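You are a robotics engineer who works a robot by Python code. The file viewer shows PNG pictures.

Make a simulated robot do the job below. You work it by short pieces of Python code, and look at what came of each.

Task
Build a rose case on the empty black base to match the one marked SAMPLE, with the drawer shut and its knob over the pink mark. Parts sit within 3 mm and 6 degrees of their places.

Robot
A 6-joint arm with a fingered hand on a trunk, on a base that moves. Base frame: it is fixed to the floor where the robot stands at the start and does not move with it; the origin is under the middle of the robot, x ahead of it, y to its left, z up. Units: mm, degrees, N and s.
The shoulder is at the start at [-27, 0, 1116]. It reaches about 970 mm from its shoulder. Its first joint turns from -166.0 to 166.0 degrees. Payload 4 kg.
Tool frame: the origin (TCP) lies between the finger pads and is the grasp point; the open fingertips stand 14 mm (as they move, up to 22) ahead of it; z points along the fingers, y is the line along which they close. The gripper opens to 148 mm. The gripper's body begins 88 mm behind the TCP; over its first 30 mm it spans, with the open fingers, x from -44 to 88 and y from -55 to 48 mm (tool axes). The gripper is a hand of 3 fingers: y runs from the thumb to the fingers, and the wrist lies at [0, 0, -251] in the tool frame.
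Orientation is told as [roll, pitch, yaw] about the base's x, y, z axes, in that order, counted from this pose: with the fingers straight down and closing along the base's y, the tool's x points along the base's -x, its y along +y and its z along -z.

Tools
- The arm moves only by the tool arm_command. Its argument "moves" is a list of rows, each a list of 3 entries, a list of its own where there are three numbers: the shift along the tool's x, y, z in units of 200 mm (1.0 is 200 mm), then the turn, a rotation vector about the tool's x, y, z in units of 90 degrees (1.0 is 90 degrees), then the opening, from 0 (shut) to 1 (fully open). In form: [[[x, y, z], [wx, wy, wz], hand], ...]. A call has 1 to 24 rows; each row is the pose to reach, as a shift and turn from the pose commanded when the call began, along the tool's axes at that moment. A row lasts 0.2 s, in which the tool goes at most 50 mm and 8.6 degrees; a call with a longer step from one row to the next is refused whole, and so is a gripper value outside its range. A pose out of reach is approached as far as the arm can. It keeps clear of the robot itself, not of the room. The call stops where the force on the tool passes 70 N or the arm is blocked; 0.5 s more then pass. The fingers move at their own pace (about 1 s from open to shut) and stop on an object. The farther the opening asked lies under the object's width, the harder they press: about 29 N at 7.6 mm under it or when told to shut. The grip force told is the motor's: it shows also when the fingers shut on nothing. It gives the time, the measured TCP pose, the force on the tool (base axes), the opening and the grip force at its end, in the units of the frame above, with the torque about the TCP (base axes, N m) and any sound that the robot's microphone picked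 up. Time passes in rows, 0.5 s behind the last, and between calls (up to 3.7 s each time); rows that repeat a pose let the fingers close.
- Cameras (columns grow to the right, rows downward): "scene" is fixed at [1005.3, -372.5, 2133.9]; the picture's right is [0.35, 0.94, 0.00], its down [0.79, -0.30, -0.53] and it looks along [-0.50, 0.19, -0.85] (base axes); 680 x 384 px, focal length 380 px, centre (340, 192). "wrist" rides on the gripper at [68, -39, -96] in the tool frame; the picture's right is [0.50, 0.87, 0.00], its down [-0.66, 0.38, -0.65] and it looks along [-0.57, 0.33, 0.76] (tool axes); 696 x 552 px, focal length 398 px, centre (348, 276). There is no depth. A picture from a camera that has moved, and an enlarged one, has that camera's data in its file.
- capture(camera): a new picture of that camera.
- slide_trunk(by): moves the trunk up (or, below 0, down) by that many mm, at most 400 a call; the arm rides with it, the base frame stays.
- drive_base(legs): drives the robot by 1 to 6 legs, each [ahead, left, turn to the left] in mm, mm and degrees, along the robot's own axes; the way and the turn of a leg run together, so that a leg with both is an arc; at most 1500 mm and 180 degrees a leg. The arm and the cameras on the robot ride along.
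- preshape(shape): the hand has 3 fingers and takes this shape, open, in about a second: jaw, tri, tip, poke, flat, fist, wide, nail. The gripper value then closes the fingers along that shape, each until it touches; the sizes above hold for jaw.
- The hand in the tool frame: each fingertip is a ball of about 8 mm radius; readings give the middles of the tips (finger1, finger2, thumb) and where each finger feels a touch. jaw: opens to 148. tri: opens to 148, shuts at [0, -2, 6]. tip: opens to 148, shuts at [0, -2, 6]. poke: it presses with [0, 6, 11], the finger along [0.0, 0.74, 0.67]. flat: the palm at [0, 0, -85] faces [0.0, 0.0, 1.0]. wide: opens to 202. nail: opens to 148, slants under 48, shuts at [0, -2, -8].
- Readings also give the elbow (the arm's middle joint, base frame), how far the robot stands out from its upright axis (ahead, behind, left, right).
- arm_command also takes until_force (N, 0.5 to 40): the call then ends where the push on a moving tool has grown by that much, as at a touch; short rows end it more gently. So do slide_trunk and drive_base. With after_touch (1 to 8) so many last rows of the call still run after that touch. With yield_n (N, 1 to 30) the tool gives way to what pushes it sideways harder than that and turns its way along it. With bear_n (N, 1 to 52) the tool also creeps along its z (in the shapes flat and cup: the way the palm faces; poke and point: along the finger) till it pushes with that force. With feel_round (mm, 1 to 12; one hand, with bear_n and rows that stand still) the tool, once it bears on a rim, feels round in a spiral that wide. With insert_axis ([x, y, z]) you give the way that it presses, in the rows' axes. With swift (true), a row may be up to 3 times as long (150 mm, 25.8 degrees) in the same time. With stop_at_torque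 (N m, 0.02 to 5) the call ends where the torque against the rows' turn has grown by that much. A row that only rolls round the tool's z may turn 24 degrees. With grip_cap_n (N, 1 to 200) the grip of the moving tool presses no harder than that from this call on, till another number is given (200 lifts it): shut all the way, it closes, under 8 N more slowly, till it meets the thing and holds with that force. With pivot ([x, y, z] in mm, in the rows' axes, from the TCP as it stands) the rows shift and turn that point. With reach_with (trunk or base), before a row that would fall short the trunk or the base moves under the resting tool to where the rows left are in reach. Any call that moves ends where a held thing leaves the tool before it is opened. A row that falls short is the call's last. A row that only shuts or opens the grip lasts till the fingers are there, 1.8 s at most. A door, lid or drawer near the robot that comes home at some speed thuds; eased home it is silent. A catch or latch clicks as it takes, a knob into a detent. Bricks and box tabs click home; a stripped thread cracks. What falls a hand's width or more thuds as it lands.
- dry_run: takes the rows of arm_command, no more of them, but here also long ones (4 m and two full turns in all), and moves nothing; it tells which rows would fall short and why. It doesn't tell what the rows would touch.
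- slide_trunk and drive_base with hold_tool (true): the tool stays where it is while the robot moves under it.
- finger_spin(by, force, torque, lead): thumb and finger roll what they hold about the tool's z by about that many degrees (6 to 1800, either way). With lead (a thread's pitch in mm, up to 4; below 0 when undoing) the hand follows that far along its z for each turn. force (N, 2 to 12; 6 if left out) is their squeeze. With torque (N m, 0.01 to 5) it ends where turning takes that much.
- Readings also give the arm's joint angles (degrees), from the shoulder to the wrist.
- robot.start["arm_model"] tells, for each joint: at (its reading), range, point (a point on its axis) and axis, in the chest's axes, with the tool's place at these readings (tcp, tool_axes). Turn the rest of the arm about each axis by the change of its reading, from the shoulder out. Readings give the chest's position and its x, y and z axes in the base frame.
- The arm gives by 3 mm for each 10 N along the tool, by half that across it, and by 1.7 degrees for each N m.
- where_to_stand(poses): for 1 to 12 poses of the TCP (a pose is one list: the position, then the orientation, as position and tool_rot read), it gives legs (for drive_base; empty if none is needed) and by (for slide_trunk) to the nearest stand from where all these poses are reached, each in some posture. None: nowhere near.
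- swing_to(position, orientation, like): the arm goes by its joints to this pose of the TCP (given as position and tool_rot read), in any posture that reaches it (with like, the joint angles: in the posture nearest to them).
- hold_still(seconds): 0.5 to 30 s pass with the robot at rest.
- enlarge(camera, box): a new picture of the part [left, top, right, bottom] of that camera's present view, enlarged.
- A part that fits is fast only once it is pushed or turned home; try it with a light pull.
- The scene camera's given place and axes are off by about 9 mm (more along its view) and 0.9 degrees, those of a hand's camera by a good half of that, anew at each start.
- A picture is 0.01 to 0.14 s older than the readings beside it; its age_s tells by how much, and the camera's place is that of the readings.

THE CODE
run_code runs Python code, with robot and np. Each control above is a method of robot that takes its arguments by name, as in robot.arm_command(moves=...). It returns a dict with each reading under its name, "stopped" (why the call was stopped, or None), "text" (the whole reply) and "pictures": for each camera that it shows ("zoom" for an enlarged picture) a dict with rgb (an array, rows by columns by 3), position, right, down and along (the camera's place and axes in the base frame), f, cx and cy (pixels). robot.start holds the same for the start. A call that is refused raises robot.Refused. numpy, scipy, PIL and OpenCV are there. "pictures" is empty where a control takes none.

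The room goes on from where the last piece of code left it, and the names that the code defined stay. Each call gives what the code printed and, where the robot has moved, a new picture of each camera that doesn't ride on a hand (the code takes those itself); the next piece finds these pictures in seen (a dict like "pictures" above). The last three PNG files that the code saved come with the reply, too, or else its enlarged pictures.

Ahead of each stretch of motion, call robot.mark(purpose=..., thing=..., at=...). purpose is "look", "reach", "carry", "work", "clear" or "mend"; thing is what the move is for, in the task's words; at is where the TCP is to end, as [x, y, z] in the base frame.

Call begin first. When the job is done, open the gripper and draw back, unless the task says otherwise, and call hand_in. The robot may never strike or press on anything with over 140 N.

Request:
begin()

```text
The code runs in /workdir/runs/start0.
t: 0.0
position: [369.0, -180.1, 1079.8]
tool_rot: [-0.1, 0.0, 0.0]
wrist_force: [0.2, -0.3, 0.0]
torque: [-0.01, 0.0, 0.02]
grip_width: 147.9
finger_force: 0.0
shape: jaw
fingertips: [[71.1, 41.5, 6.1], [-70.6, 41.3, 5.8], [-1.0, -82.3, 6.6]]
joint angles: [26.3, 5.0, 0.0, 108.2, 4.2, 59.6, -118.2]
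elbow: [88.4, -31.8, 1473.7]
trunk travel left (down, up): [-267.0, 50.0]
robot x, y, heading: [-0.7, -2.9, 0.1]
stands out: [452.0, 284.0, 331.0, 270.0]
chest position: [-56.4, 0.5, 1120.3]
chest axes: [[0.9901, 0.0, -0.1405], [0.0, 1.0, 0.0], [0.1405, 0.0, 0.9901]]
at 0 s; pictures: scene
```

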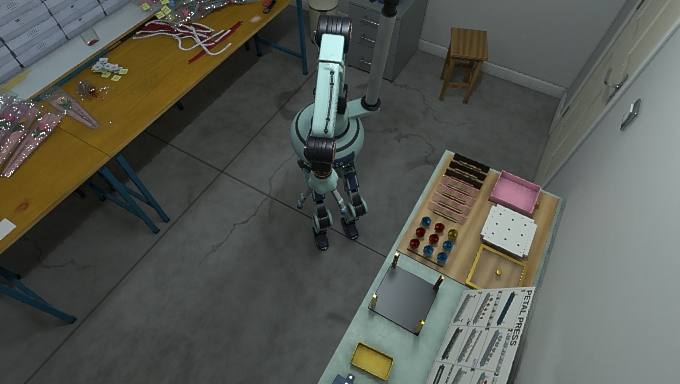

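```python
print(robot.start.keys())
for k,v in robot.start.items():
    if k not in ('pictures','text'): print(k, v)
p=robot.start['pictures']
for c in p: print(c, {k:v for k,v in p[c].items() if k!='rgb'})
r=robot.enlarge(camera='scene', box=[390,140,580,290])
r=robot.enlarge(camera='scene', box=[320,240,540,384])
r=robot.capture(camera='wrist')
from PIL import Image
Image.fromarray(r['pictures']['wrist']['rgb']).save('w.png')
```

```text
dict_keys(['stopped', 'text', 't', 'position', 'tool_rot', 'wrist_force', 'torque', 'grip_width', 'finger_force', 'shape', 'fingertips', 'joint angles', 'elbow', 'trunk travel left (down, up)', 'robot x, y, heading', 'stands out', 'chest position', 'chest axes', 'pictures', 'arm_model'])
stopped None
t 0.0
position [369.0, -180.1, 1079.8]
tool_rot [-0.1, 0.0, 0.0]
wrist_force [0.2, -0.3, 0.0]
torque [-0.01, 0.0, 0.02]
grip_width 147.9
finger_force 0.0
shape jaw
fingertips [[71.1, 41.5, 6.1], [-70.6, 41.3, 5.8], [-1.0, -82.3, 6.6]]
joint angles [26.3, 5.0, 0.0, 108.2, 4.2, 59.6, -118.2]
elbow [88.4, -31.8, 1473.7]
trunk travel left (down, up) [-267.0, 50.0]
robot x, y, heading [-0.7, -2.9, 0.1]
stands out [452.0, 284.0, 331.0, 270.0]
chest position [-56.4, 0.5, 1120.3]
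chest axes [[0.9901, 0.0, -0.1405], [0.0, 1.0, 0.0], [0.1405, 0.0, 0.9901]]
arm_model {'at': [26.31, 5.03, 0.0, 108.19, 4.15, 59.57, -118.19], 'range': [[-164.0, 164.0], [-84.0, 118.0], [0.0, 0.0], [2.0, 147.0], [-164.0, 164.0], [-115.0, 115.0], [-172.0, 172.0]], 'point': [[30.0, 0.0, -167.5], [30.0, 0.0, 0.0], [38.8, -4.4, 111.9], [93.4, -31.3, 369.6], [197.9, -83.0, 360.9], [391.5, -178.8, 268.3], [401.4, -178.8, 199.0]], 'axis': [[0.0, 0.0, -1.0], [0.4432, 0.8964, 0.0], [0.0, 0.0, 0.0], [0.4432, 0.8964, 0.0], [0.8238, -0.4073, -0.3943], [0.4677, 0.8814, 0.0666], [0.1409, 0.0, -0.99]], 'slides': [False, False, False, False, False, False, False], 'tcp': [426.8, -178.8, 20.1], 'tool_axes': [[-0.99, -0.0001, -0.1409], [-0.0001, 1.0, 0.0], [0.1409, 0.0, -0.99]]}
scene {'position': array([1005.3, -372.5, 2133.9]), 'right': array([0.3506, 0.9365, 0.    ]), 'down': array([ 0.7945, -0.2974, -0.5295]), 'along': array([-0.4959,  0.1857, -0.8483]), 'f': 380.5, 'cx': 340.0, 'cy': 192.0, 'age_s': 0.02}
wrist {'position': array([ 301.2, -217.7, 1177.1]), 'right': array([-5.005e-01,  8.657e-01,  1.000e-04]), 'down': array([0.6556, 0.3791, 0.6531]), 'along': array([ 0.5653,  0.3269, -0.7573]), 'f': 398.1, 'cx': 348.0, 'cy': 276.0, 'age_s': 0.04}
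at 0 s; pictures: w.png
```

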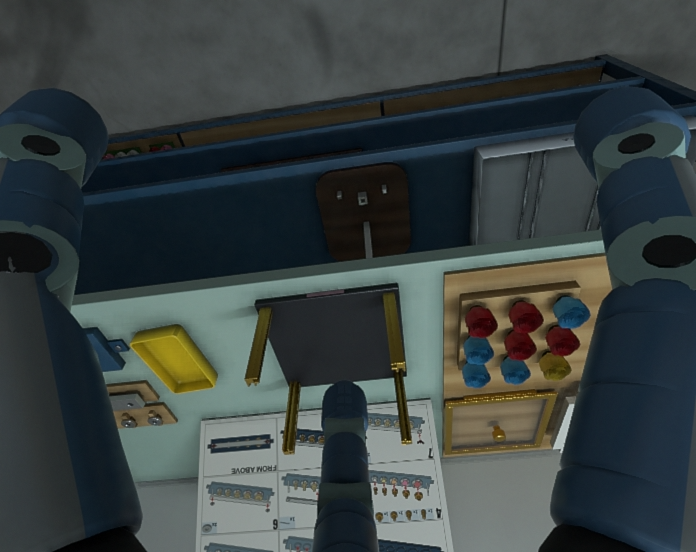

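```python
def sv(r,name,key='zoom'):
    Image.fromarray(r['pictures'][key]['rgb']).save(name)
r=robot.enlarge(camera='scene', box=[390,140,580,290]); sv(r,'a.png'); print(r['pictures']['zoom']['rgb'].shape)
r=robot.enlarge(camera='scene', box=[320,240,540,384]); sv(r,'b.png')
r=robot.enlarge(camera='scene', box=[0,0,340,250]); sv(r,'c.png')
```

```text
(384, 680, 3)
at 0 s; pictures: a.png, b.png, c.png
```

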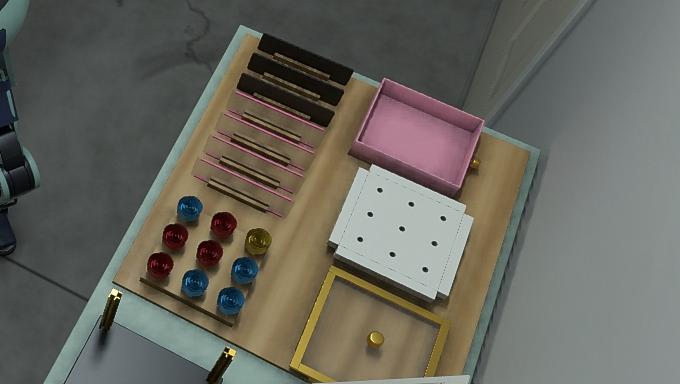

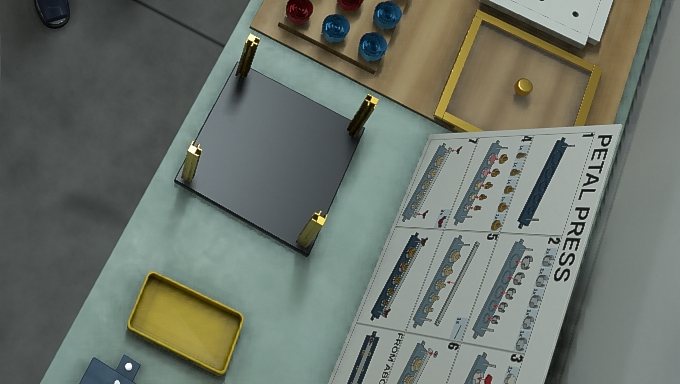

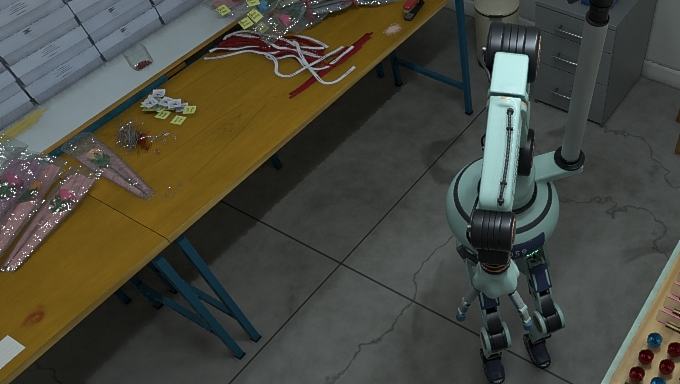

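```python
r=robot.enlarge(camera='wrist', box=[0,240,300,478]); sv(r,'a.png'); print({k:v for k,v in r['pictures']['zoom'].items() if k!='rgb'})
r=robot.enlarge(camera='wrist', box=[220,260,450,460]); sv(r,'b.png'); print({k:v for k,v in r['pictures']['zoom'].items() if k!='rgb'})
r=robot.enlarge(camera='wrist', box=[420,250,660,470]); sv(r,'c.png'); print({k:v for k,v in r['pictures']['zoom'].items() if k!='rgb'})
```

```text
{'position': array([ 301.2, -217.7, 1177.1]), 'right': array([-5.005e-01,  8.657e-01,  1.000e-04]), 'down': array([0.6556, 0.3791, 0.6531]), 'along': array([ 0.5653,  0.3269, -0.7573]), 'f': 923.3, 'cx': 807.1, 'cy': 83.5, 'age_s': 0.04}
{'position': array([ 301.2, -217.7, 1177.1]), 'right': array([-5.005e-01,  8.657e-01,  1.000e-04]), 'down': array([0.6556, 0.3791, 0.6531]), 'along': array([ 0.5653,  0.3269, -0.7573]), 'f': 1098.7, 'cx': 383.9, 'cy': 44.2, 'age_s': 0.04}
{'position': array([ 301.2, -217.7, 1177.1]), 'right': array([-5.005e-01,  8.657e-01,  1.000e-04]), 'down': array([0.6556, 0.3791, 0.6531]), 'along': array([ 0.5653,  0.3269, -0.7573]), 'f': 998.8, 'cx': -133.7, 'cy': 65.2, 'age_s': 0.04}
at 0 s; pictures: a.png, b.png, c.png
```

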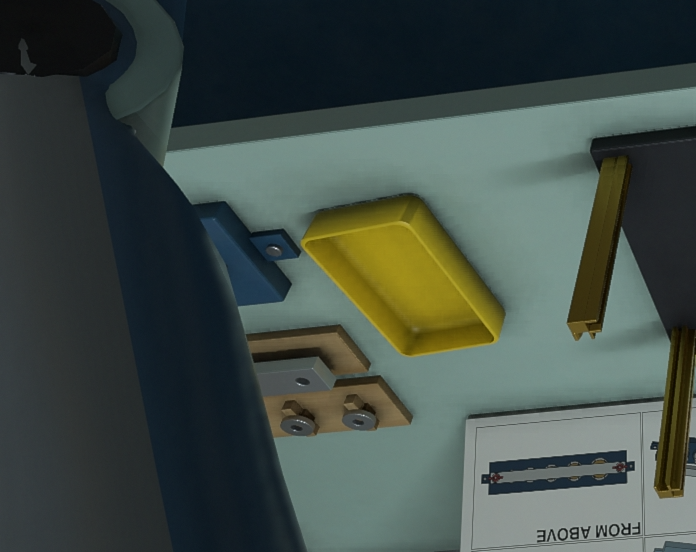

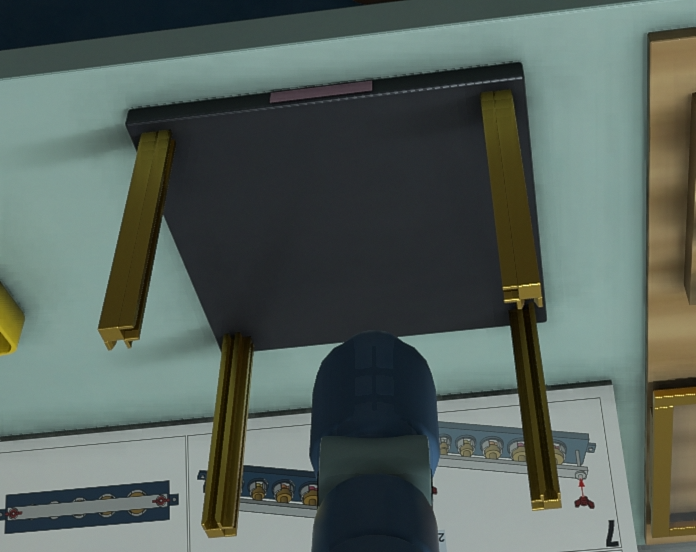

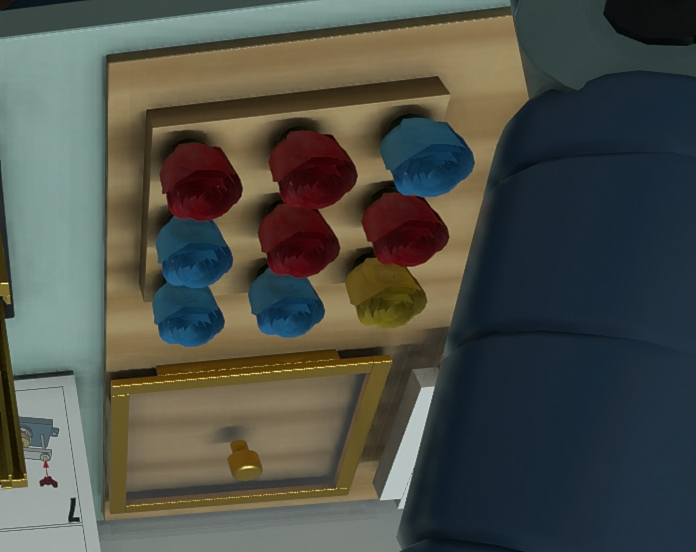

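```python
r=robot.enlarge(camera='wrist', box=[80,100,260,240]); sv(r,'a.png')
r=robot.enlarge(camera='wrist', box=[280,40,696,280]); sv(r,'b.png')
r=robot.enlarge(camera='scene', box=[280,0,680,200]); sv(r,'c.png')
```

```text
at 0 s; pictures: a.png, b.png, c.png
```

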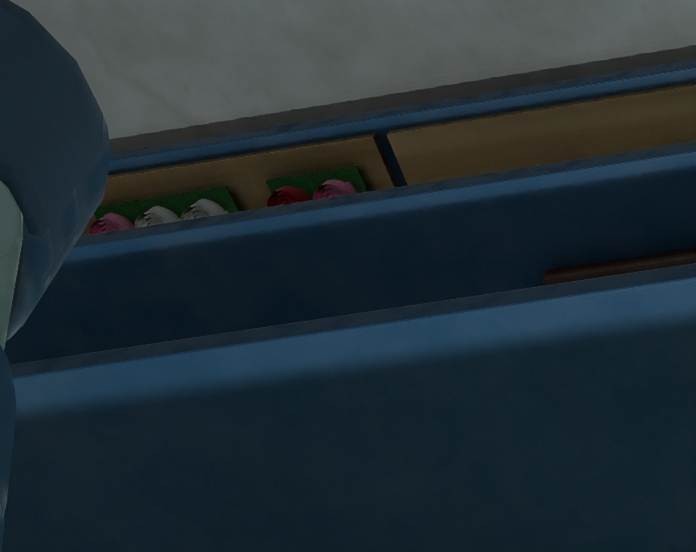

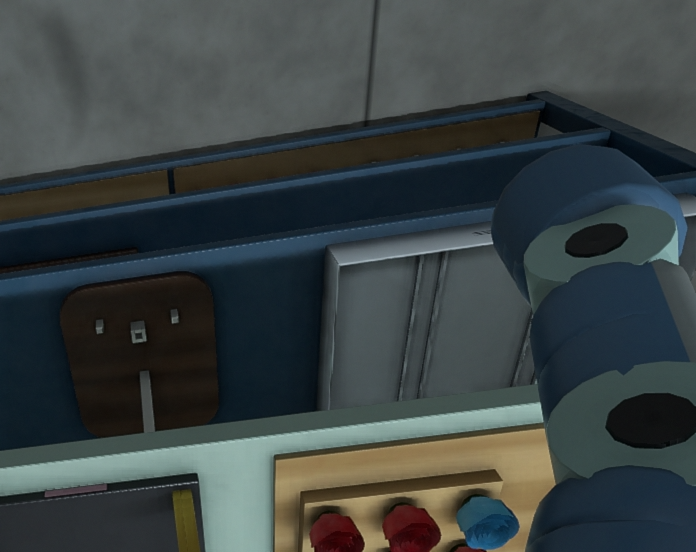

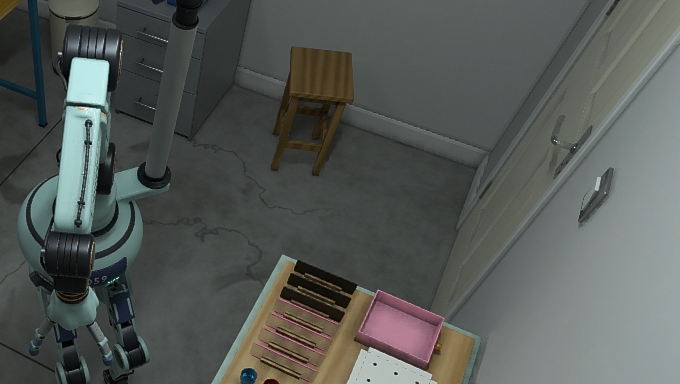

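```python
import numpy as np
np.set_printoptions(precision=1,suppress=True)
def ray(c,u,v):
    d=np.array(c['along'])+np.array(c['right'])*(u-c['cx'])/c['f']+np.array(c['down'])*(v-c['cy'])/c['f']
    return np.array(c['position'],float), d/np.linalg.norm(d)
def onz(c,u,v,z):
    p,d=ray(c,u,v); return p+d*(z-p[2])/d[2]
def proj(c,P):
    q=np.array(P,float)-c['position']; z=q@c['along']
    return np.array([c['cx']+c['f']*(q@c['right'])/z, c['cy']+c['f']*(q@c['down'])/z])
def tri(*obs):
    A=np.zeros((3,3));b=np.zeros(3);rs=[]
    for c,u,v in obs:
        p,d=ray(c,u,v);M=np.eye(3)-np.outer(d,d);A+=M;b+=M@p;rs.append((p,M))
    X=np.linalg.solve(A,b)
    return X,[round(float(np.linalg.norm(M@(X-p))),1) for p,M in rs]
S0=robot.start['pictures']['scene'];W0=robot.start['pictures']['wrist']
Sb=robot.enlarge(camera='scene', box=[320,240,540,384])['pictures']['zoom']
Sa=robot.enlarge(camera='scene', box=[390,140,580,290])['pictures']['zoom']
Wb=robot.enlarge(camera='wrist', box=[220,260,450,460])['pictures']['zoom']
Wc=robot.enlarge(camera='wrist', box=[420,250,660,470])['pictures']['zoom']
print(tri((Sb,176,180),(Wb,127,122)))
print(tri((Sb,252,38),(Wb,522,295)))
print(tri((Sb,194,146),(Wb,120,335)))
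print(tri((Sb,372,100),(Wb,545,503)))
print(tri((Sb,320,216),(Wb,220,531)))
print('lid knob',tri((Sa,376,338),(Wc,246,467)))
print('board corner',tri((Sa,114,284),(Wc,107,62)))
print('rose',tri((Sa,160,264),(Wc,202,190)))
```

```text
(array([ 699.8, -143.1,  787.1]), [8.3, 8.3])
(array([589.4,   1.3, 907.7]), [10.4, 10.4])
(array([ 696. , -125.8,  907.2]), [8.9, 8.9])
(array([718.3, 104.5, 911.7]), [9.8, 9.8])
(array([824.1, -21.3, 912.5]), [9.0, 9.0])
lid knob (array([751.1, 337.7, 828.1]), [10.3, 10.3])
board corner (array([533.2,  45.6, 782.4]), [12.9, 12.9])
rose (array([545.4, 104.3, 835.1]), [12.2, 12.2])
at 0 s; pictures: 015_zoom.png, 016_zoom.png, 017_zoom.png
```

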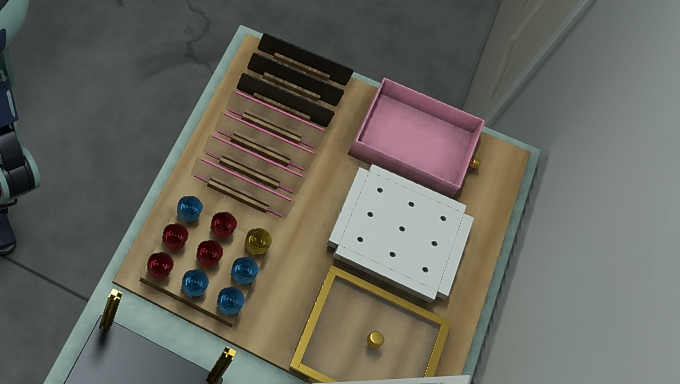

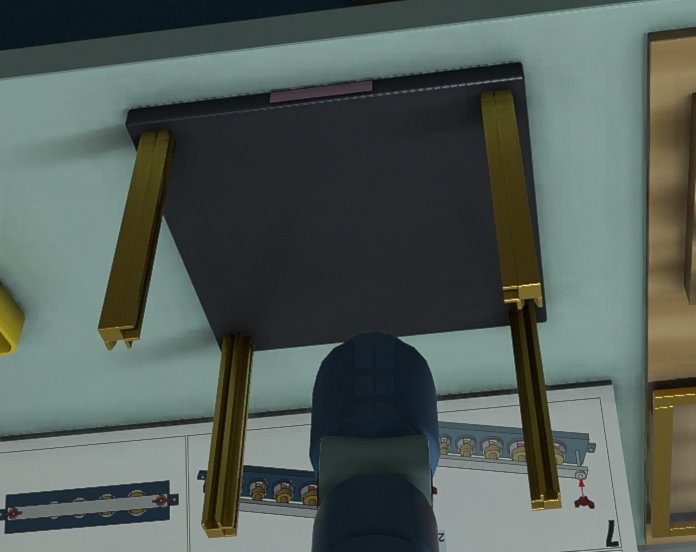

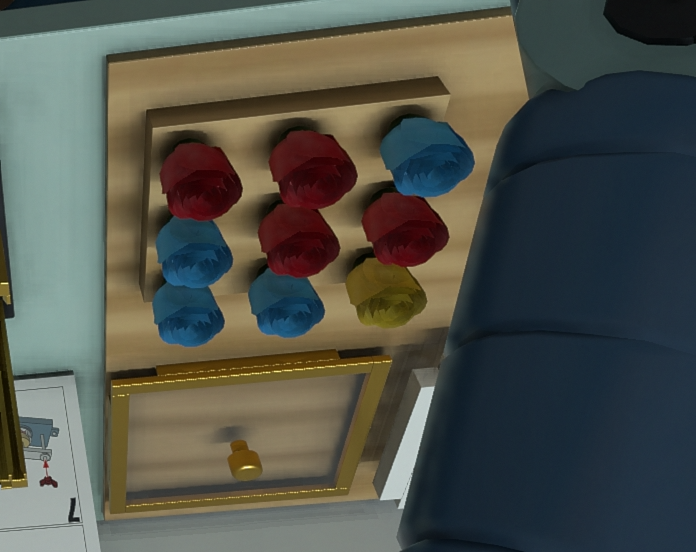

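```python
import cv2
from PIL import ImageDraw
def topview(c,z,cen,ang,size=(900,700),s=1.0):
    a=np.radians(ang);n=np.array([np.cos(a),np.sin(a),0]);r=np.array([np.sin(a),-np.cos(a),0])
    W,H=size
    U,V=np.meshgrid((np.arange(W)-W/2)/s,(H/2-np.arange(H))/s)
    P=np.array([cen[0],cen[1],z])+U[...,None]*r+V[...,None]*n
    q=P-c['position'];zz=q@c['along']
    mx=c['cx']+c['f']*(q@c['right'])/zz;my=c['cy']+c['f']*(q@c['down'])/zz
    mx[zz<0]=-1
    return cv2.remap(c['rgb'],mx.astype(np.float32)-0.5,my.astype(np.float32)-0.5,cv2.INTER_CUBIC)
Sall=robot.enlarge(camera='scene', box=[300,130,600,384])['pictures']['zoom']
Image.fromarray(topview(Sall,780,(680,120),40,(1200,700),1)).save('a.png')
Image.fromarray(topview(W0,780,(680,120),40,(1200,700),0.6)).save('b.png')
Image.fromarray(topview(S0,780,(0,0),40,(1000,1000),0.25)).save('c.png')
```

```text
at 0 s; pictures: a.png, b.png, c.png
```

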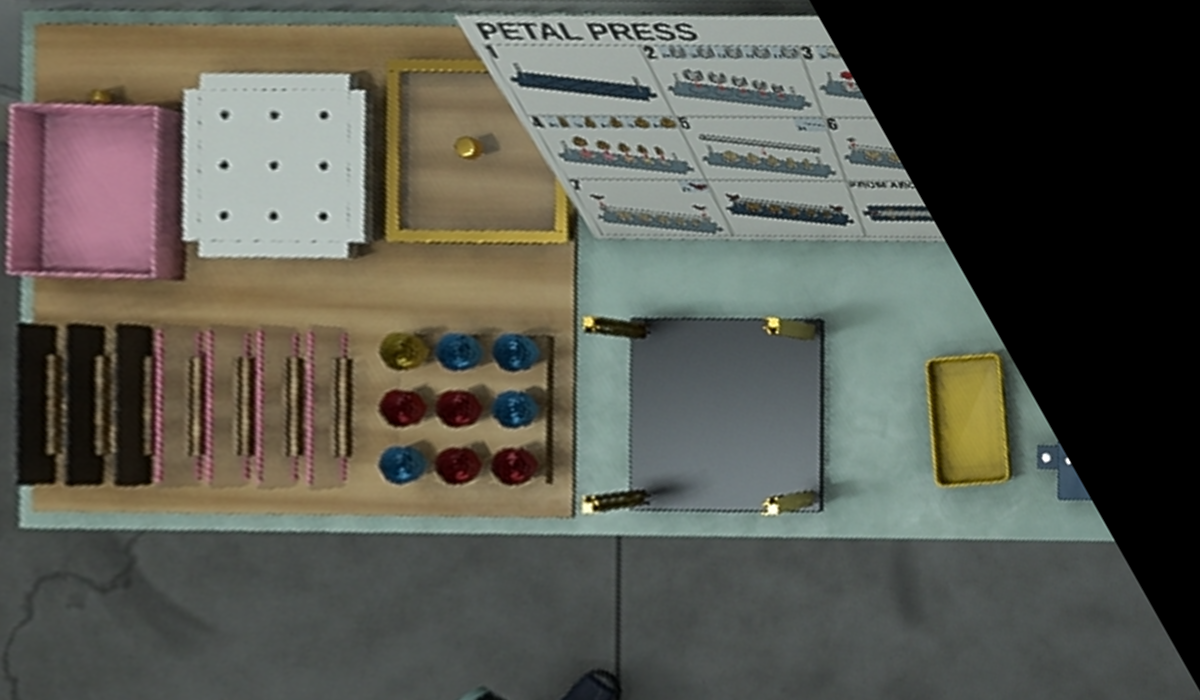

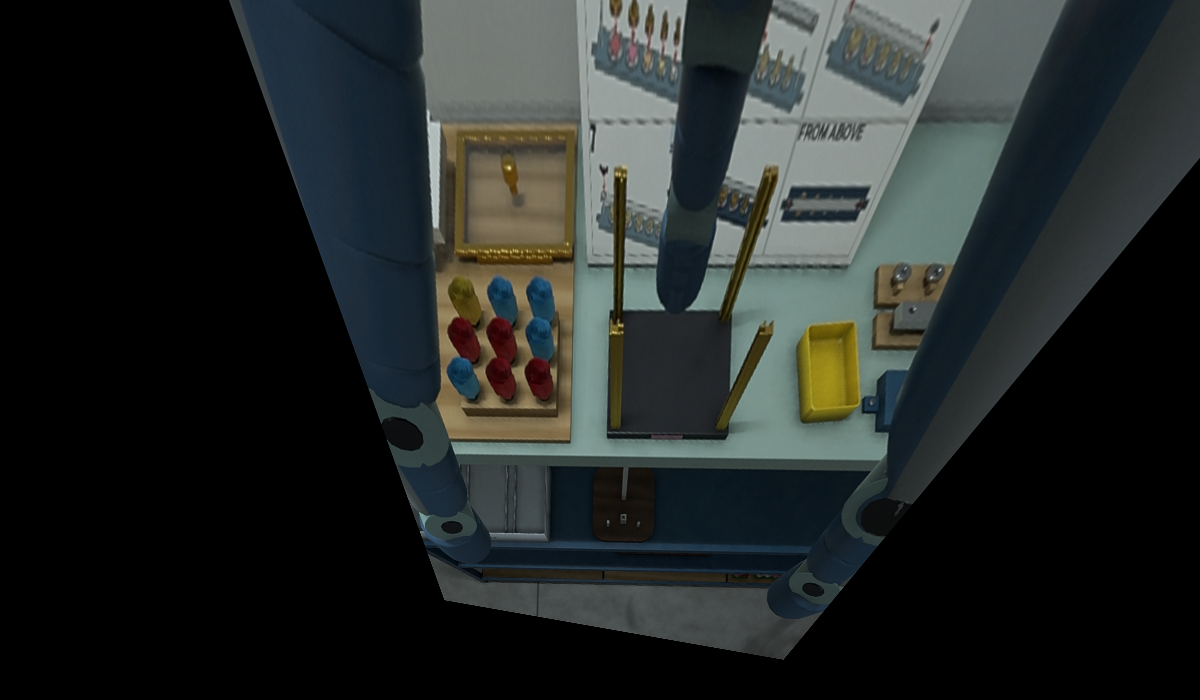

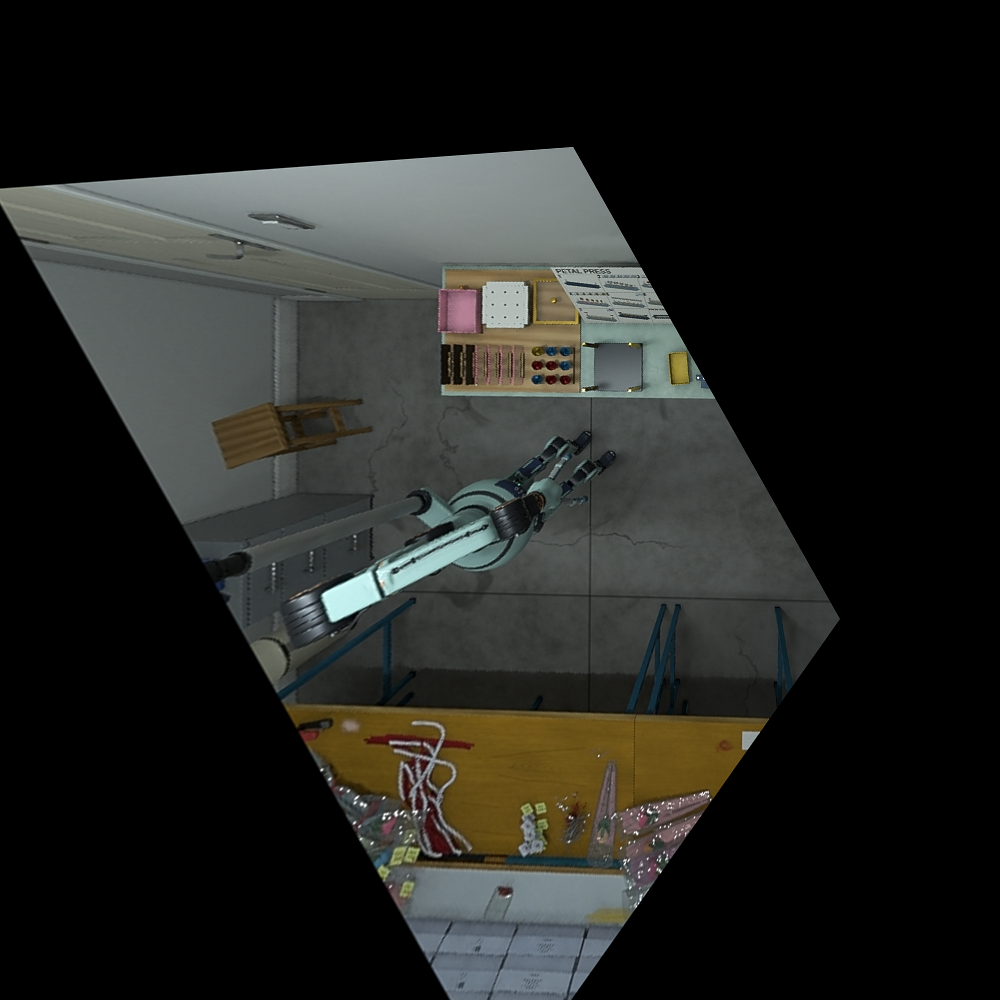

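```python
r=robot.enlarge(camera='scene', box=[0,190,113,254]); sv(r,'a.png')
r=robot.enlarge(camera='scene', box=[465,165,578,260]); sv(r,'b.png')
r=robot.enlarge(camera='scene', box=[405,150,518,230]); sv(r,'c.png')
```

```text
at 0 s; pictures: a.png, b.png, c.png
```

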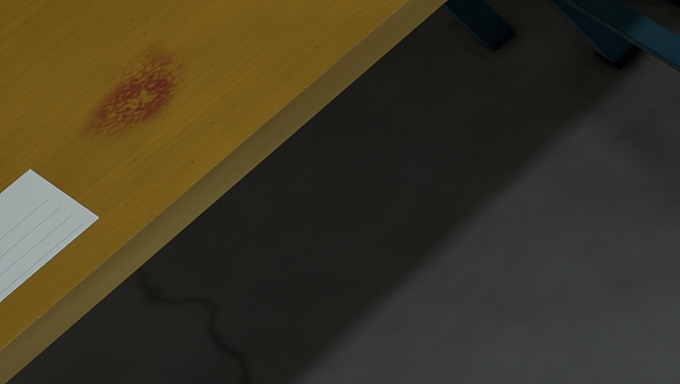

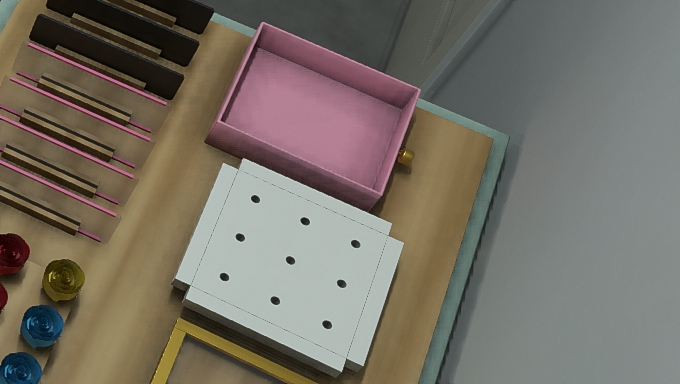

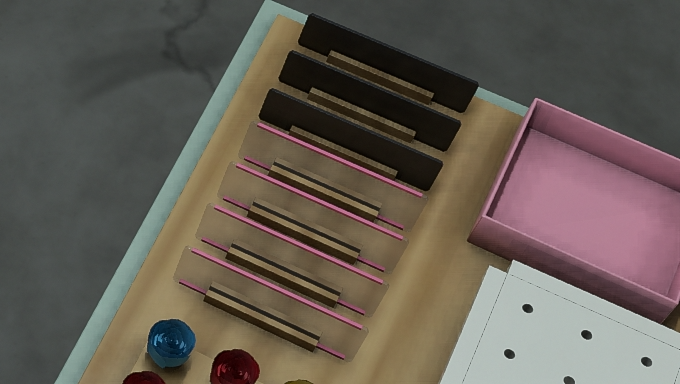

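```python
from scipy.spatial.transform import Rotation as Rot, Slerp
R0=np.diag([-1.,1,-1])
def Rof(rot): return Rot.from_euler('xyz',rot,degrees=True).as_matrix()@R0
def rotof(R): return Rot.from_matrix(R@R0).as_euler('xyz',degrees=True)
def Rax(ax,deg):
    ax=np.array(ax,float);return Rot.from_rotvec(ax/np.linalg.norm(ax)*np.radians(deg)).as_matrix()
ST={'last':robot.start,'g':1.0}
def cur():
    l=ST['last'];return np.array(l['position'],float),Rof(l['tool_rot'])
def brief(r):
    print('t',r['t'],'pos',r['position'],'rot',r['tool_rot'],'F',r['wrist_force'],'T',r['torque'],'w',r['grip_width'],'ff',r['finger_force'],'J',r['joint angles'],'base',r['robot x, y, heading'],'STOP' if r['stopped'] else '',r['stopped'] or '')
    extra={k:v for k,v in r.items() if k not in robot.start.keys()}
    if extra: print('   ',extra)
def mkrows(poses,p0,Rr):
    return [[(Rr.T@(p-p0)/200).tolist(),(Rot.from_matrix(Rr.T@R).as_rotvec()/(np.pi/2)).tolist(),float(np.clip(g,0,1))] for p,R,g in poses]
def interp(wps,vmax=45,wmax=8.0,start=None):
    p,R=cur() if start is None else start[:2];g=ST['g'] if start is None else start[2];out=[]
    for w in wps:
        p1=p if w[0] is None else np.array(w[0],float);R1=R if w[1] is None else w[1];g1=g if len(w)<3 or w[2] is None else w[2]
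        v=w[3] if len(w)>3 else vmax
        rv=Rot.from_matrix(R.T@R1).as_rotvec()
        n=max(1,int(np.ceil(max(np.linalg.norm(p1-p)/v,np.degrees(np.linalg.norm(rv))/wmax))))
        for i in range(1,n+1):
            s=i/n;out.append((p+(p1-p)*s,R@Rot.from_rotvec(rv*s).as_matrix(),g+(g1-g)*s))
        p,R,g=p1,R1,g1
    return out
def run(poses,quiet=False,**kw):
    p0,Rr=cur();r=None
    k=int(np.ceil(len(poses)/24));m=int(np.ceil(len(poses)/k))
    for i in range(0,len(poses),m):
        ch=poses[i:i+m]
        r=robot.arm_command(moves=mkrows(ch,p0,Rr),**kw);ST['last']=r;ST['g']=ch[-1][2]
        if r['stopped']: break
        p0,Rr=ch[-1][0],ch[-1][1]
    if not quiet: brief(r)
    return r
def go(wps,vmax=45,wmax=8.0,**kw): return run(interp(wps,vmax,wmax),**kw)
def dry(wps):
    p0,Rr=cur();r=robot.dry_run(moves=mkrows([(np.array(w[0],float),w[1],1.0) for w in wps],p0,Rr));print(r['text']);return r
def cap(name=None,cam='wrist'):
    c=robot.capture(camera=cam)['pictures'][cam]
    if name: Image.fromarray(c['rgb']).save(name)
    return c
def zoom(box,name=None,cam='wrist'):
    c=robot.enlarge(camera=cam,box=[int(b) for b in box])['pictures']['zoom']
    if name: Image.fromarray(c['rgb']).save(name)
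    return c
Rl=Rax([0,0,1],-55)@Rof([0,0,0])
a=np.radians(-25); Rl=Rax([np.sin(a),-np.cos(a),0],18)@Rl
print(Rl@np.array([-0.57,0.33,0.76]),rotof(Rl))
pl=[430,-220,1130]
dry([(pl,Rl)])
```

```text
[ 0.8 -0.4 -0.5] [  9.2 -15.5 -56.3]
every row is in reach
fingertips at the last pose, as now bent (base frame): [[426.0, -139.0, 1112.0], [502.0, -253.0, 1150.0], [366.0, -267.0, 1112.0]]
at 0 s; pictures: scene
```

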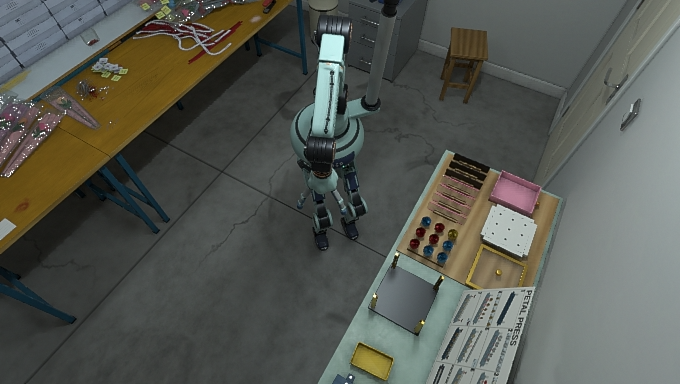

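```python
robot.mark(purpose='look',thing='SAMPLE rose case',at=pl)
r=go([(pl,Rl)])
W1=cap('a.png')
```

```text
t 2.0 pos [428.9, -217.4, 1128.1] rot [9.4, -15.3, -56.2] F [0.1, -0.5, -1.4] T [-0.03, 0.01, 0.02] w 147.9 ff 0.2 J [28.2, 2.4, 0.0, 105.5, 6.5, 47.3, -66.1] base [-0.7, -2.9, 0.1]  
    {"joints allow a turn about the tool's z of": [230.0, -100.0]}
at 2 s; pictures: scene, a.png
```

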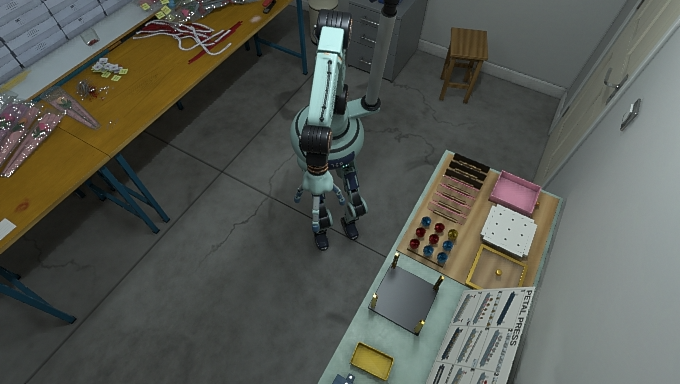

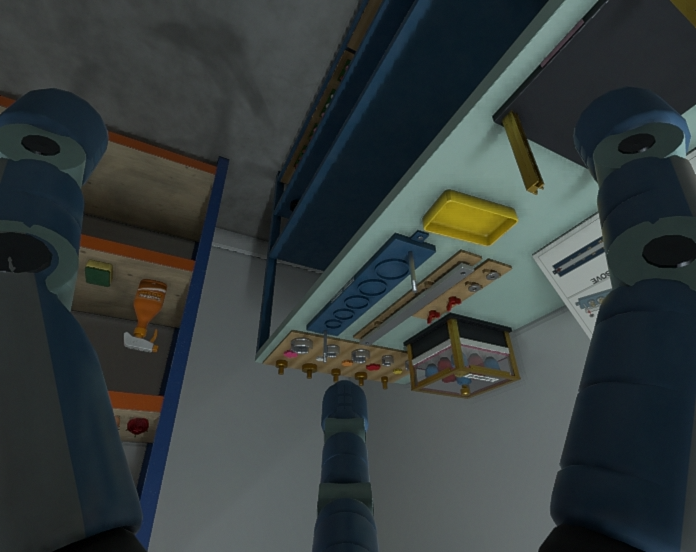

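```python
Z1=zoom([395,300,535,411]);Image.fromarray(Z1['rgb'][::-1,::-1]).save('a.png')
print({k:v for k,v in Z1.items() if k!='rgb'})
P=onz(W1,452,314,778);print(P)
rv=np.array([np.sin(np.radians(40)),-np.cos(np.radians(40)),0]);nv=np.array([np.cos(np.radians(40)),np.sin(np.radians(40)),0])
for uv in [(452,314),(513,328),(405,340),(257,360),(493,118)]:
    P=onz(W1,*uv,778);print(uv,P,P@rv,P@nv)
```

```text
{'position': array([ 333.2, -174.7, 1196.4]), 'right': array([0.4, 0.9, 0. ]), 'down': array([ 0.5, -0.2,  0.9]), 'along': array([ 0.8, -0.4, -0.5]), 'f': 1979.1, 'cx': -233.7, 'cy': -119.2, 'age_s': 0.033}
[1224.3 -311.5  778. ]
(452, 314) [1224.3 -311.5  778. ] 1025.5899858605148 737.579692550932
(513, 328) [1374.4 -186.7  778. ] 1026.5000626033332 932.8296372595069
(405, 340) [1333.1 -464.7  778. ] 1212.886297883623 722.4834489265239
(257, 360) [1292.9 -929.9  778. ] 1543.4295802101103 392.68774917871986
(493, 118) [ 695.5 -145.9  778. ] 558.8203543663528 439.0599863371287
at 2 s; pictures: a.png
```

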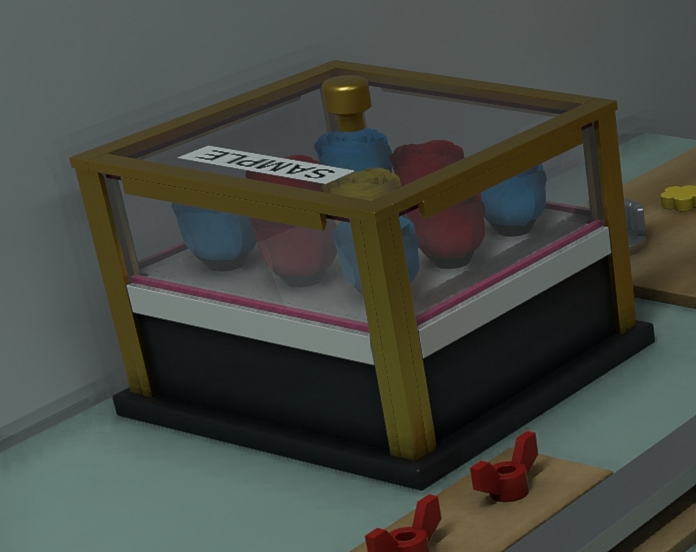

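```python
Z2=zoom([405,335,521,410]);im=(np.clip((Z2['rgb'][::-1,::-1]/255.)**0.7*1.2,0,1)*255).astype(np.uint8);Image.fromarray(im).resize((1392,1104),Image.BICUBIC).save('a.png')
def B(r,n,z): return rv*r+nv*n+np.array([0,0,z])
def toB(P): return np.array([P@rv,P@nv,P[2]])
Zr=zoom([270,100,390,260],'b.png','scene')
for uv,z in [((321,248),20),((353,238),20)]: print(onz(S0,*uv,z))
poses=[list(B(-200,543,830))+[0,0,40],list(B(555,533,830))+[0,0,40],list(B(555,533,980))+[0,0,40],list(B(471,615,980))+[0,0,-50],list(B(225,797,830))+[0,0,40],list(B(-145,760,830))+[0,0,40],list(B(30,783,810))+[0,0,40]]
print(robot.where_to_stand(poses=[[float(x) for x in p] for p in poses])['text'])
```

```text
[ 100.4 -155.3   20. ]
[106.6  48.6  20. ]
legs: [[150.0, 0.0, 0.0], [0.0, 0.0, -90.0]]
by: 0.0
at 2 s; pictures: scene, a.png, b.png
```

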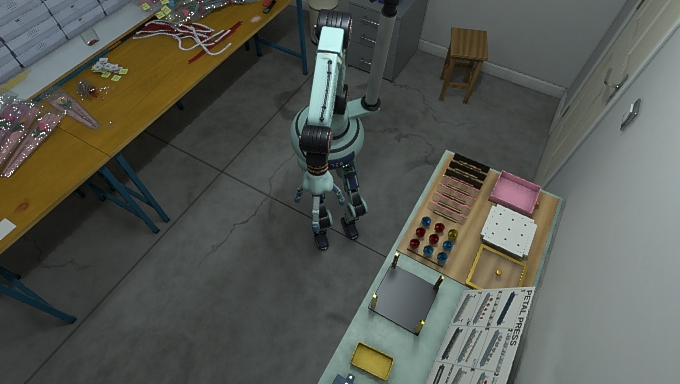

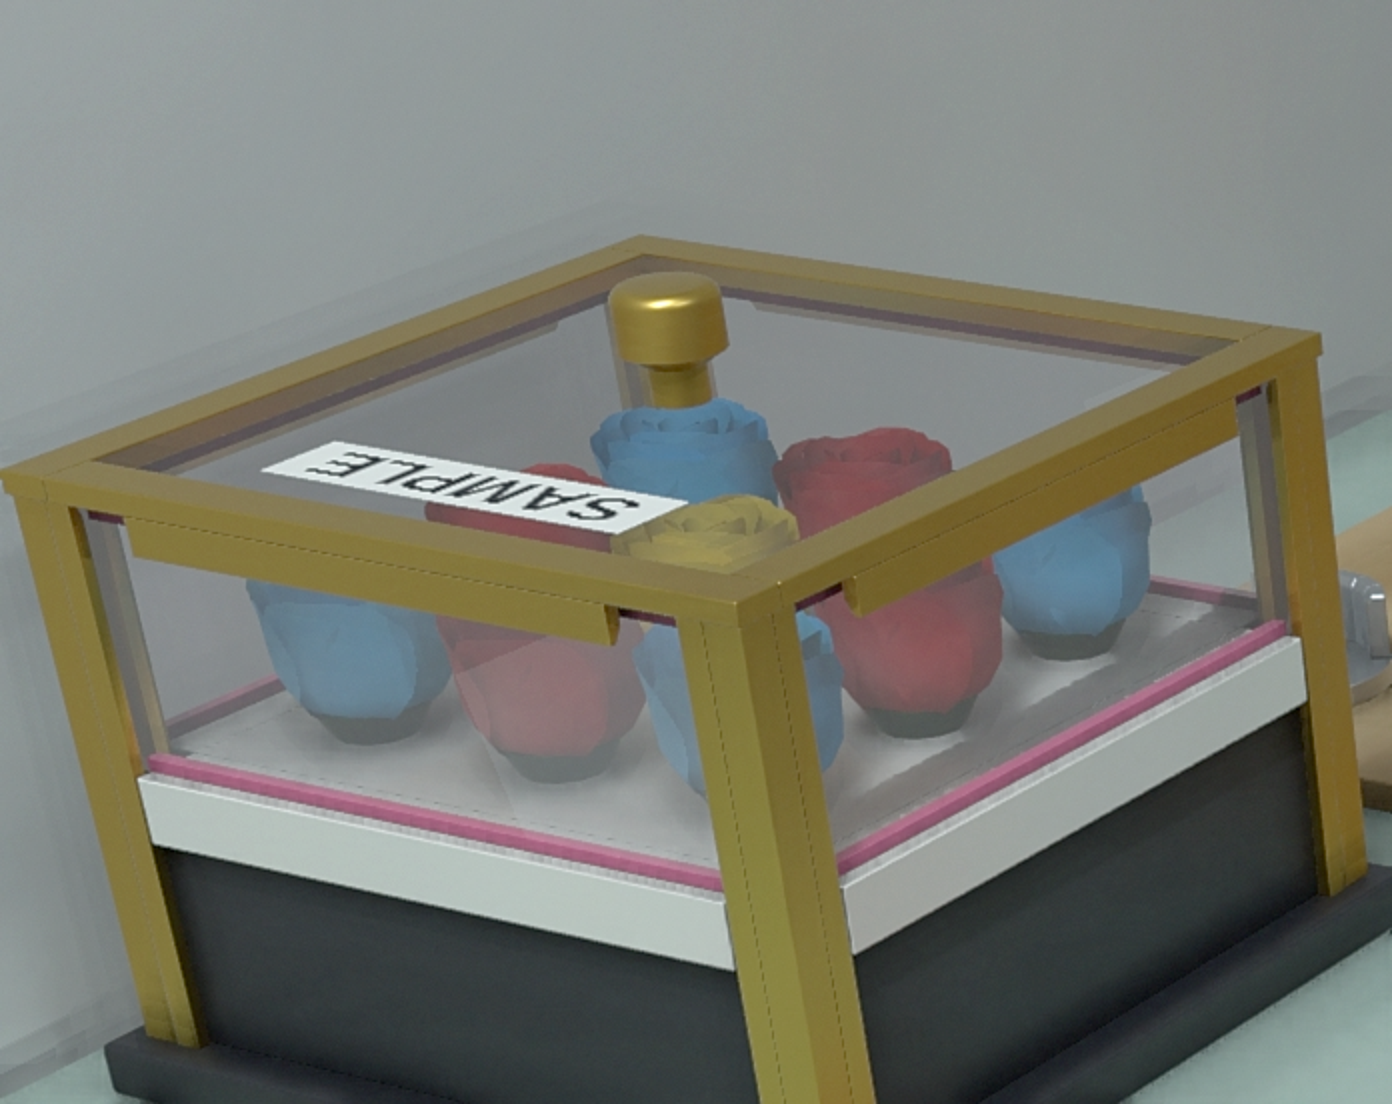

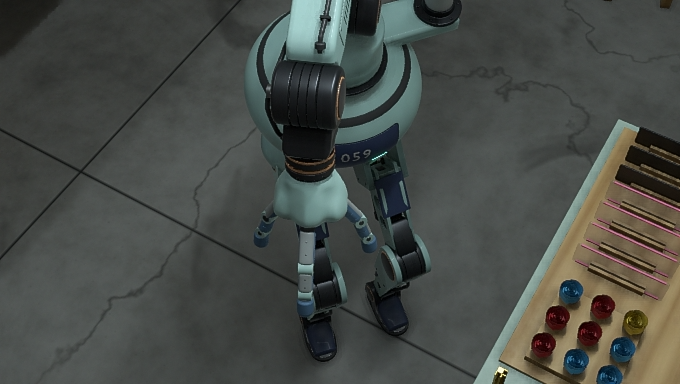

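```python
def leg_to(x,y,h):
    x0,y0,h0=ST['last']['robot x, y, heading'];th=np.radians(h-h0);a=np.radians(h0)
    d=np.array([[np.cos(a),np.sin(a)],[-np.sin(a),np.cos(a)]])@np.array([x-x0,y-y0])
    if abs(th)>1e-4:
        V=np.array([[np.sin(th),-(1-np.cos(th))],[1-np.cos(th),np.sin(th)]])/th;d=np.linalg.solve(V,d)
    return [float(d[0]),float(d[1]),float(h-h0)]
T=B(170,140,0);L=leg_to(T[0],T[1],40);print(L)
robot.mark(purpose='reach',thing='black wall panel',at=[float(x) for x in B(385,570,1128)])
r=robot.drive_base(legs=[L]);ST['last']=r;brief(r);print(r['stands out'],toB(np.array(r['position'])))
W2=cap('a.png')
```

```text
[195.1744483632565, -111.79142384952947, 39.9]
t 4.4 pos [687.8, 70.4, 1129.4] rot [9.3, -15.4, -16.2] F [-0.4, -0.3, -0.5] T [-0.02, -0.01, -0.03] w 147.9 ff 0.2 J [28.3, 2.4, 0.0, 105.4, 6.5, 47.4, -66.2] base [220.9, -38.6, 39.8]  
[514.0, 284.0, 332.0, 279.0] [ 388.2  572.1 1129.4]
at 4 s; pictures: scene, a.png
```

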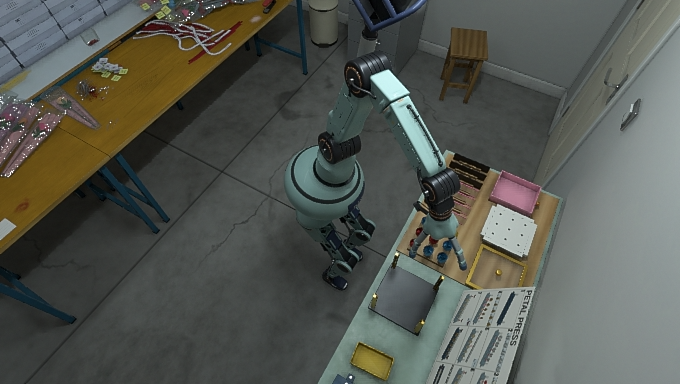

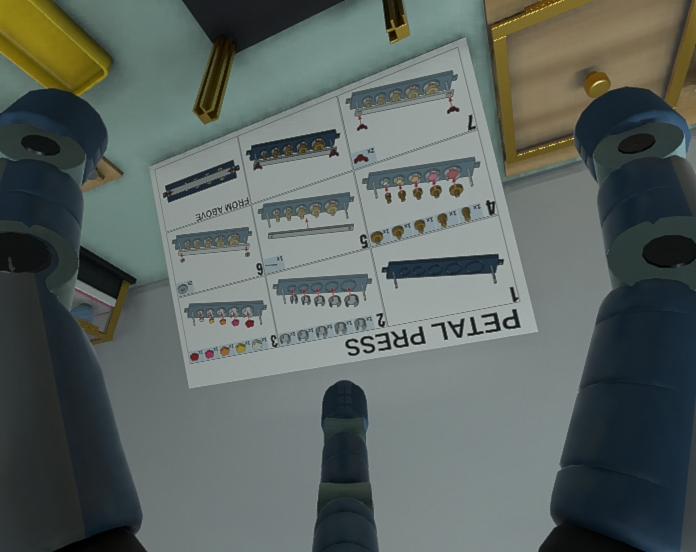

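```python
CAMT=np.array([68,-39,-96.])
def pose_cam(camB,yaw,tilt):
    # tool pose with camera at camB (bench coords); tilt>0 turns the view toward nadir
    R=Rof([0,0,yaw]);a=np.radians(yaw+30);R=Rax([np.sin(a),-np.cos(a),0],-tilt)@R
    return B(*camB)-R@CAMT,R
pA,RA=pose_cam((460,480,1150),10,20);print(toB(pA),rotof(RA))
robot.mark(purpose='look',thing='black base and its post slots',at=[float(x) for x in pA])
r=go([(pA,RA)])
W3=cap('a.png')
```

```text
[ 460.2  520.8 1033. ] [-10.3  17.2   8.4]
t 6.0 pos [696.0, -19.7, 1032.3] rot [-10.1, 17.5, 8.7] F [0.0, 0.0, -0.8] T [-0.03, -0.03, 0.01] w 147.9 ff 0.0 J [32.2, 28.8, 0.0, 82.6, -6.3, 79.1, -90.7] base [221.4, -38.6, 39.8]  
    {"joints allow a turn about the tool's z of": [260.0, -80.0]}
at 6 s; pictures: scene, a.png
```

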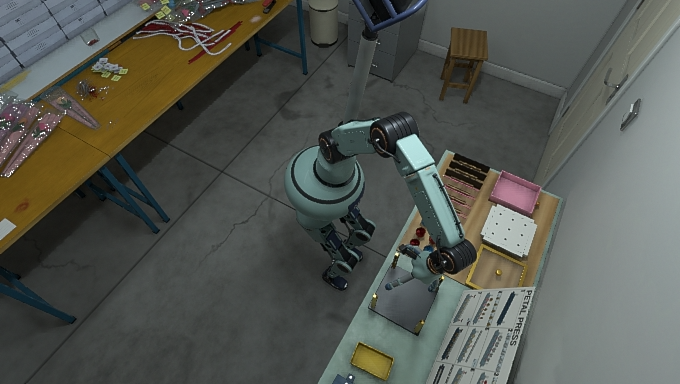

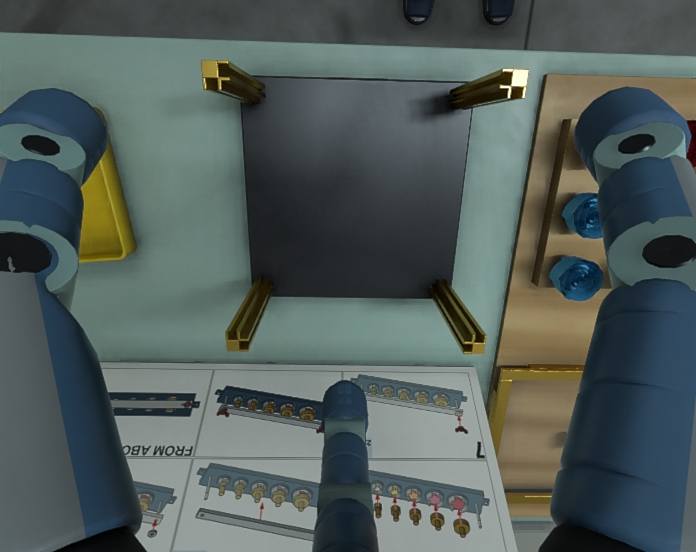

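```python
def zc(u,v,cam='wrist',w=116):
    h=w*552/696 if cam=='wrist' else w*384/680
    W,H=(696,552) if cam=='wrist' else (680,384)
    l=int(np.clip(u-w/2,0,W-w));t=int(np.clip(v-h/2,0,H-h))
    return zoom([l,t,l+w,t+round(h)],None,cam)
def grid(im,step=50,gam=0.8):
    a=(np.clip((im/255.)**gam,0,1)*255).astype(np.uint8);I=Image.fromarray(a);d=ImageDraw.Draw(I)
    for x in range(0,a.shape[1],step):
        d.line([(x,0),(x,6)],fill=(255,255,255));d.text((x+2,6),str(x),fill=(255,255,255))
    for y in range(step,a.shape[0],step):
        d.line([(0,y),(6,y)],fill=(255,255,255));d.text((8,y-5),str(y),fill=(255,255,255))
    return I
def mosaic(ims,name,cols=2):
    ims=[i if isinstance(i,Image.Image) else grid(i['rgb']) for i in ims]
    w,h=ims[0].size;rows=(len(ims)+cols-1)//cols;M=Image.new('RGB',(w*cols,h*rows))
    for k,i in enumerate(ims): M.paste(i,((k%cols)*w,(k//cols)*h))
    M.save(name)
Z3=[zc(235,82),zc(490,88),zc(248,318),zc(458,318)]
mosaic(Z3,'a.png')
```

```text
at 6 s; pictures: a.png
```

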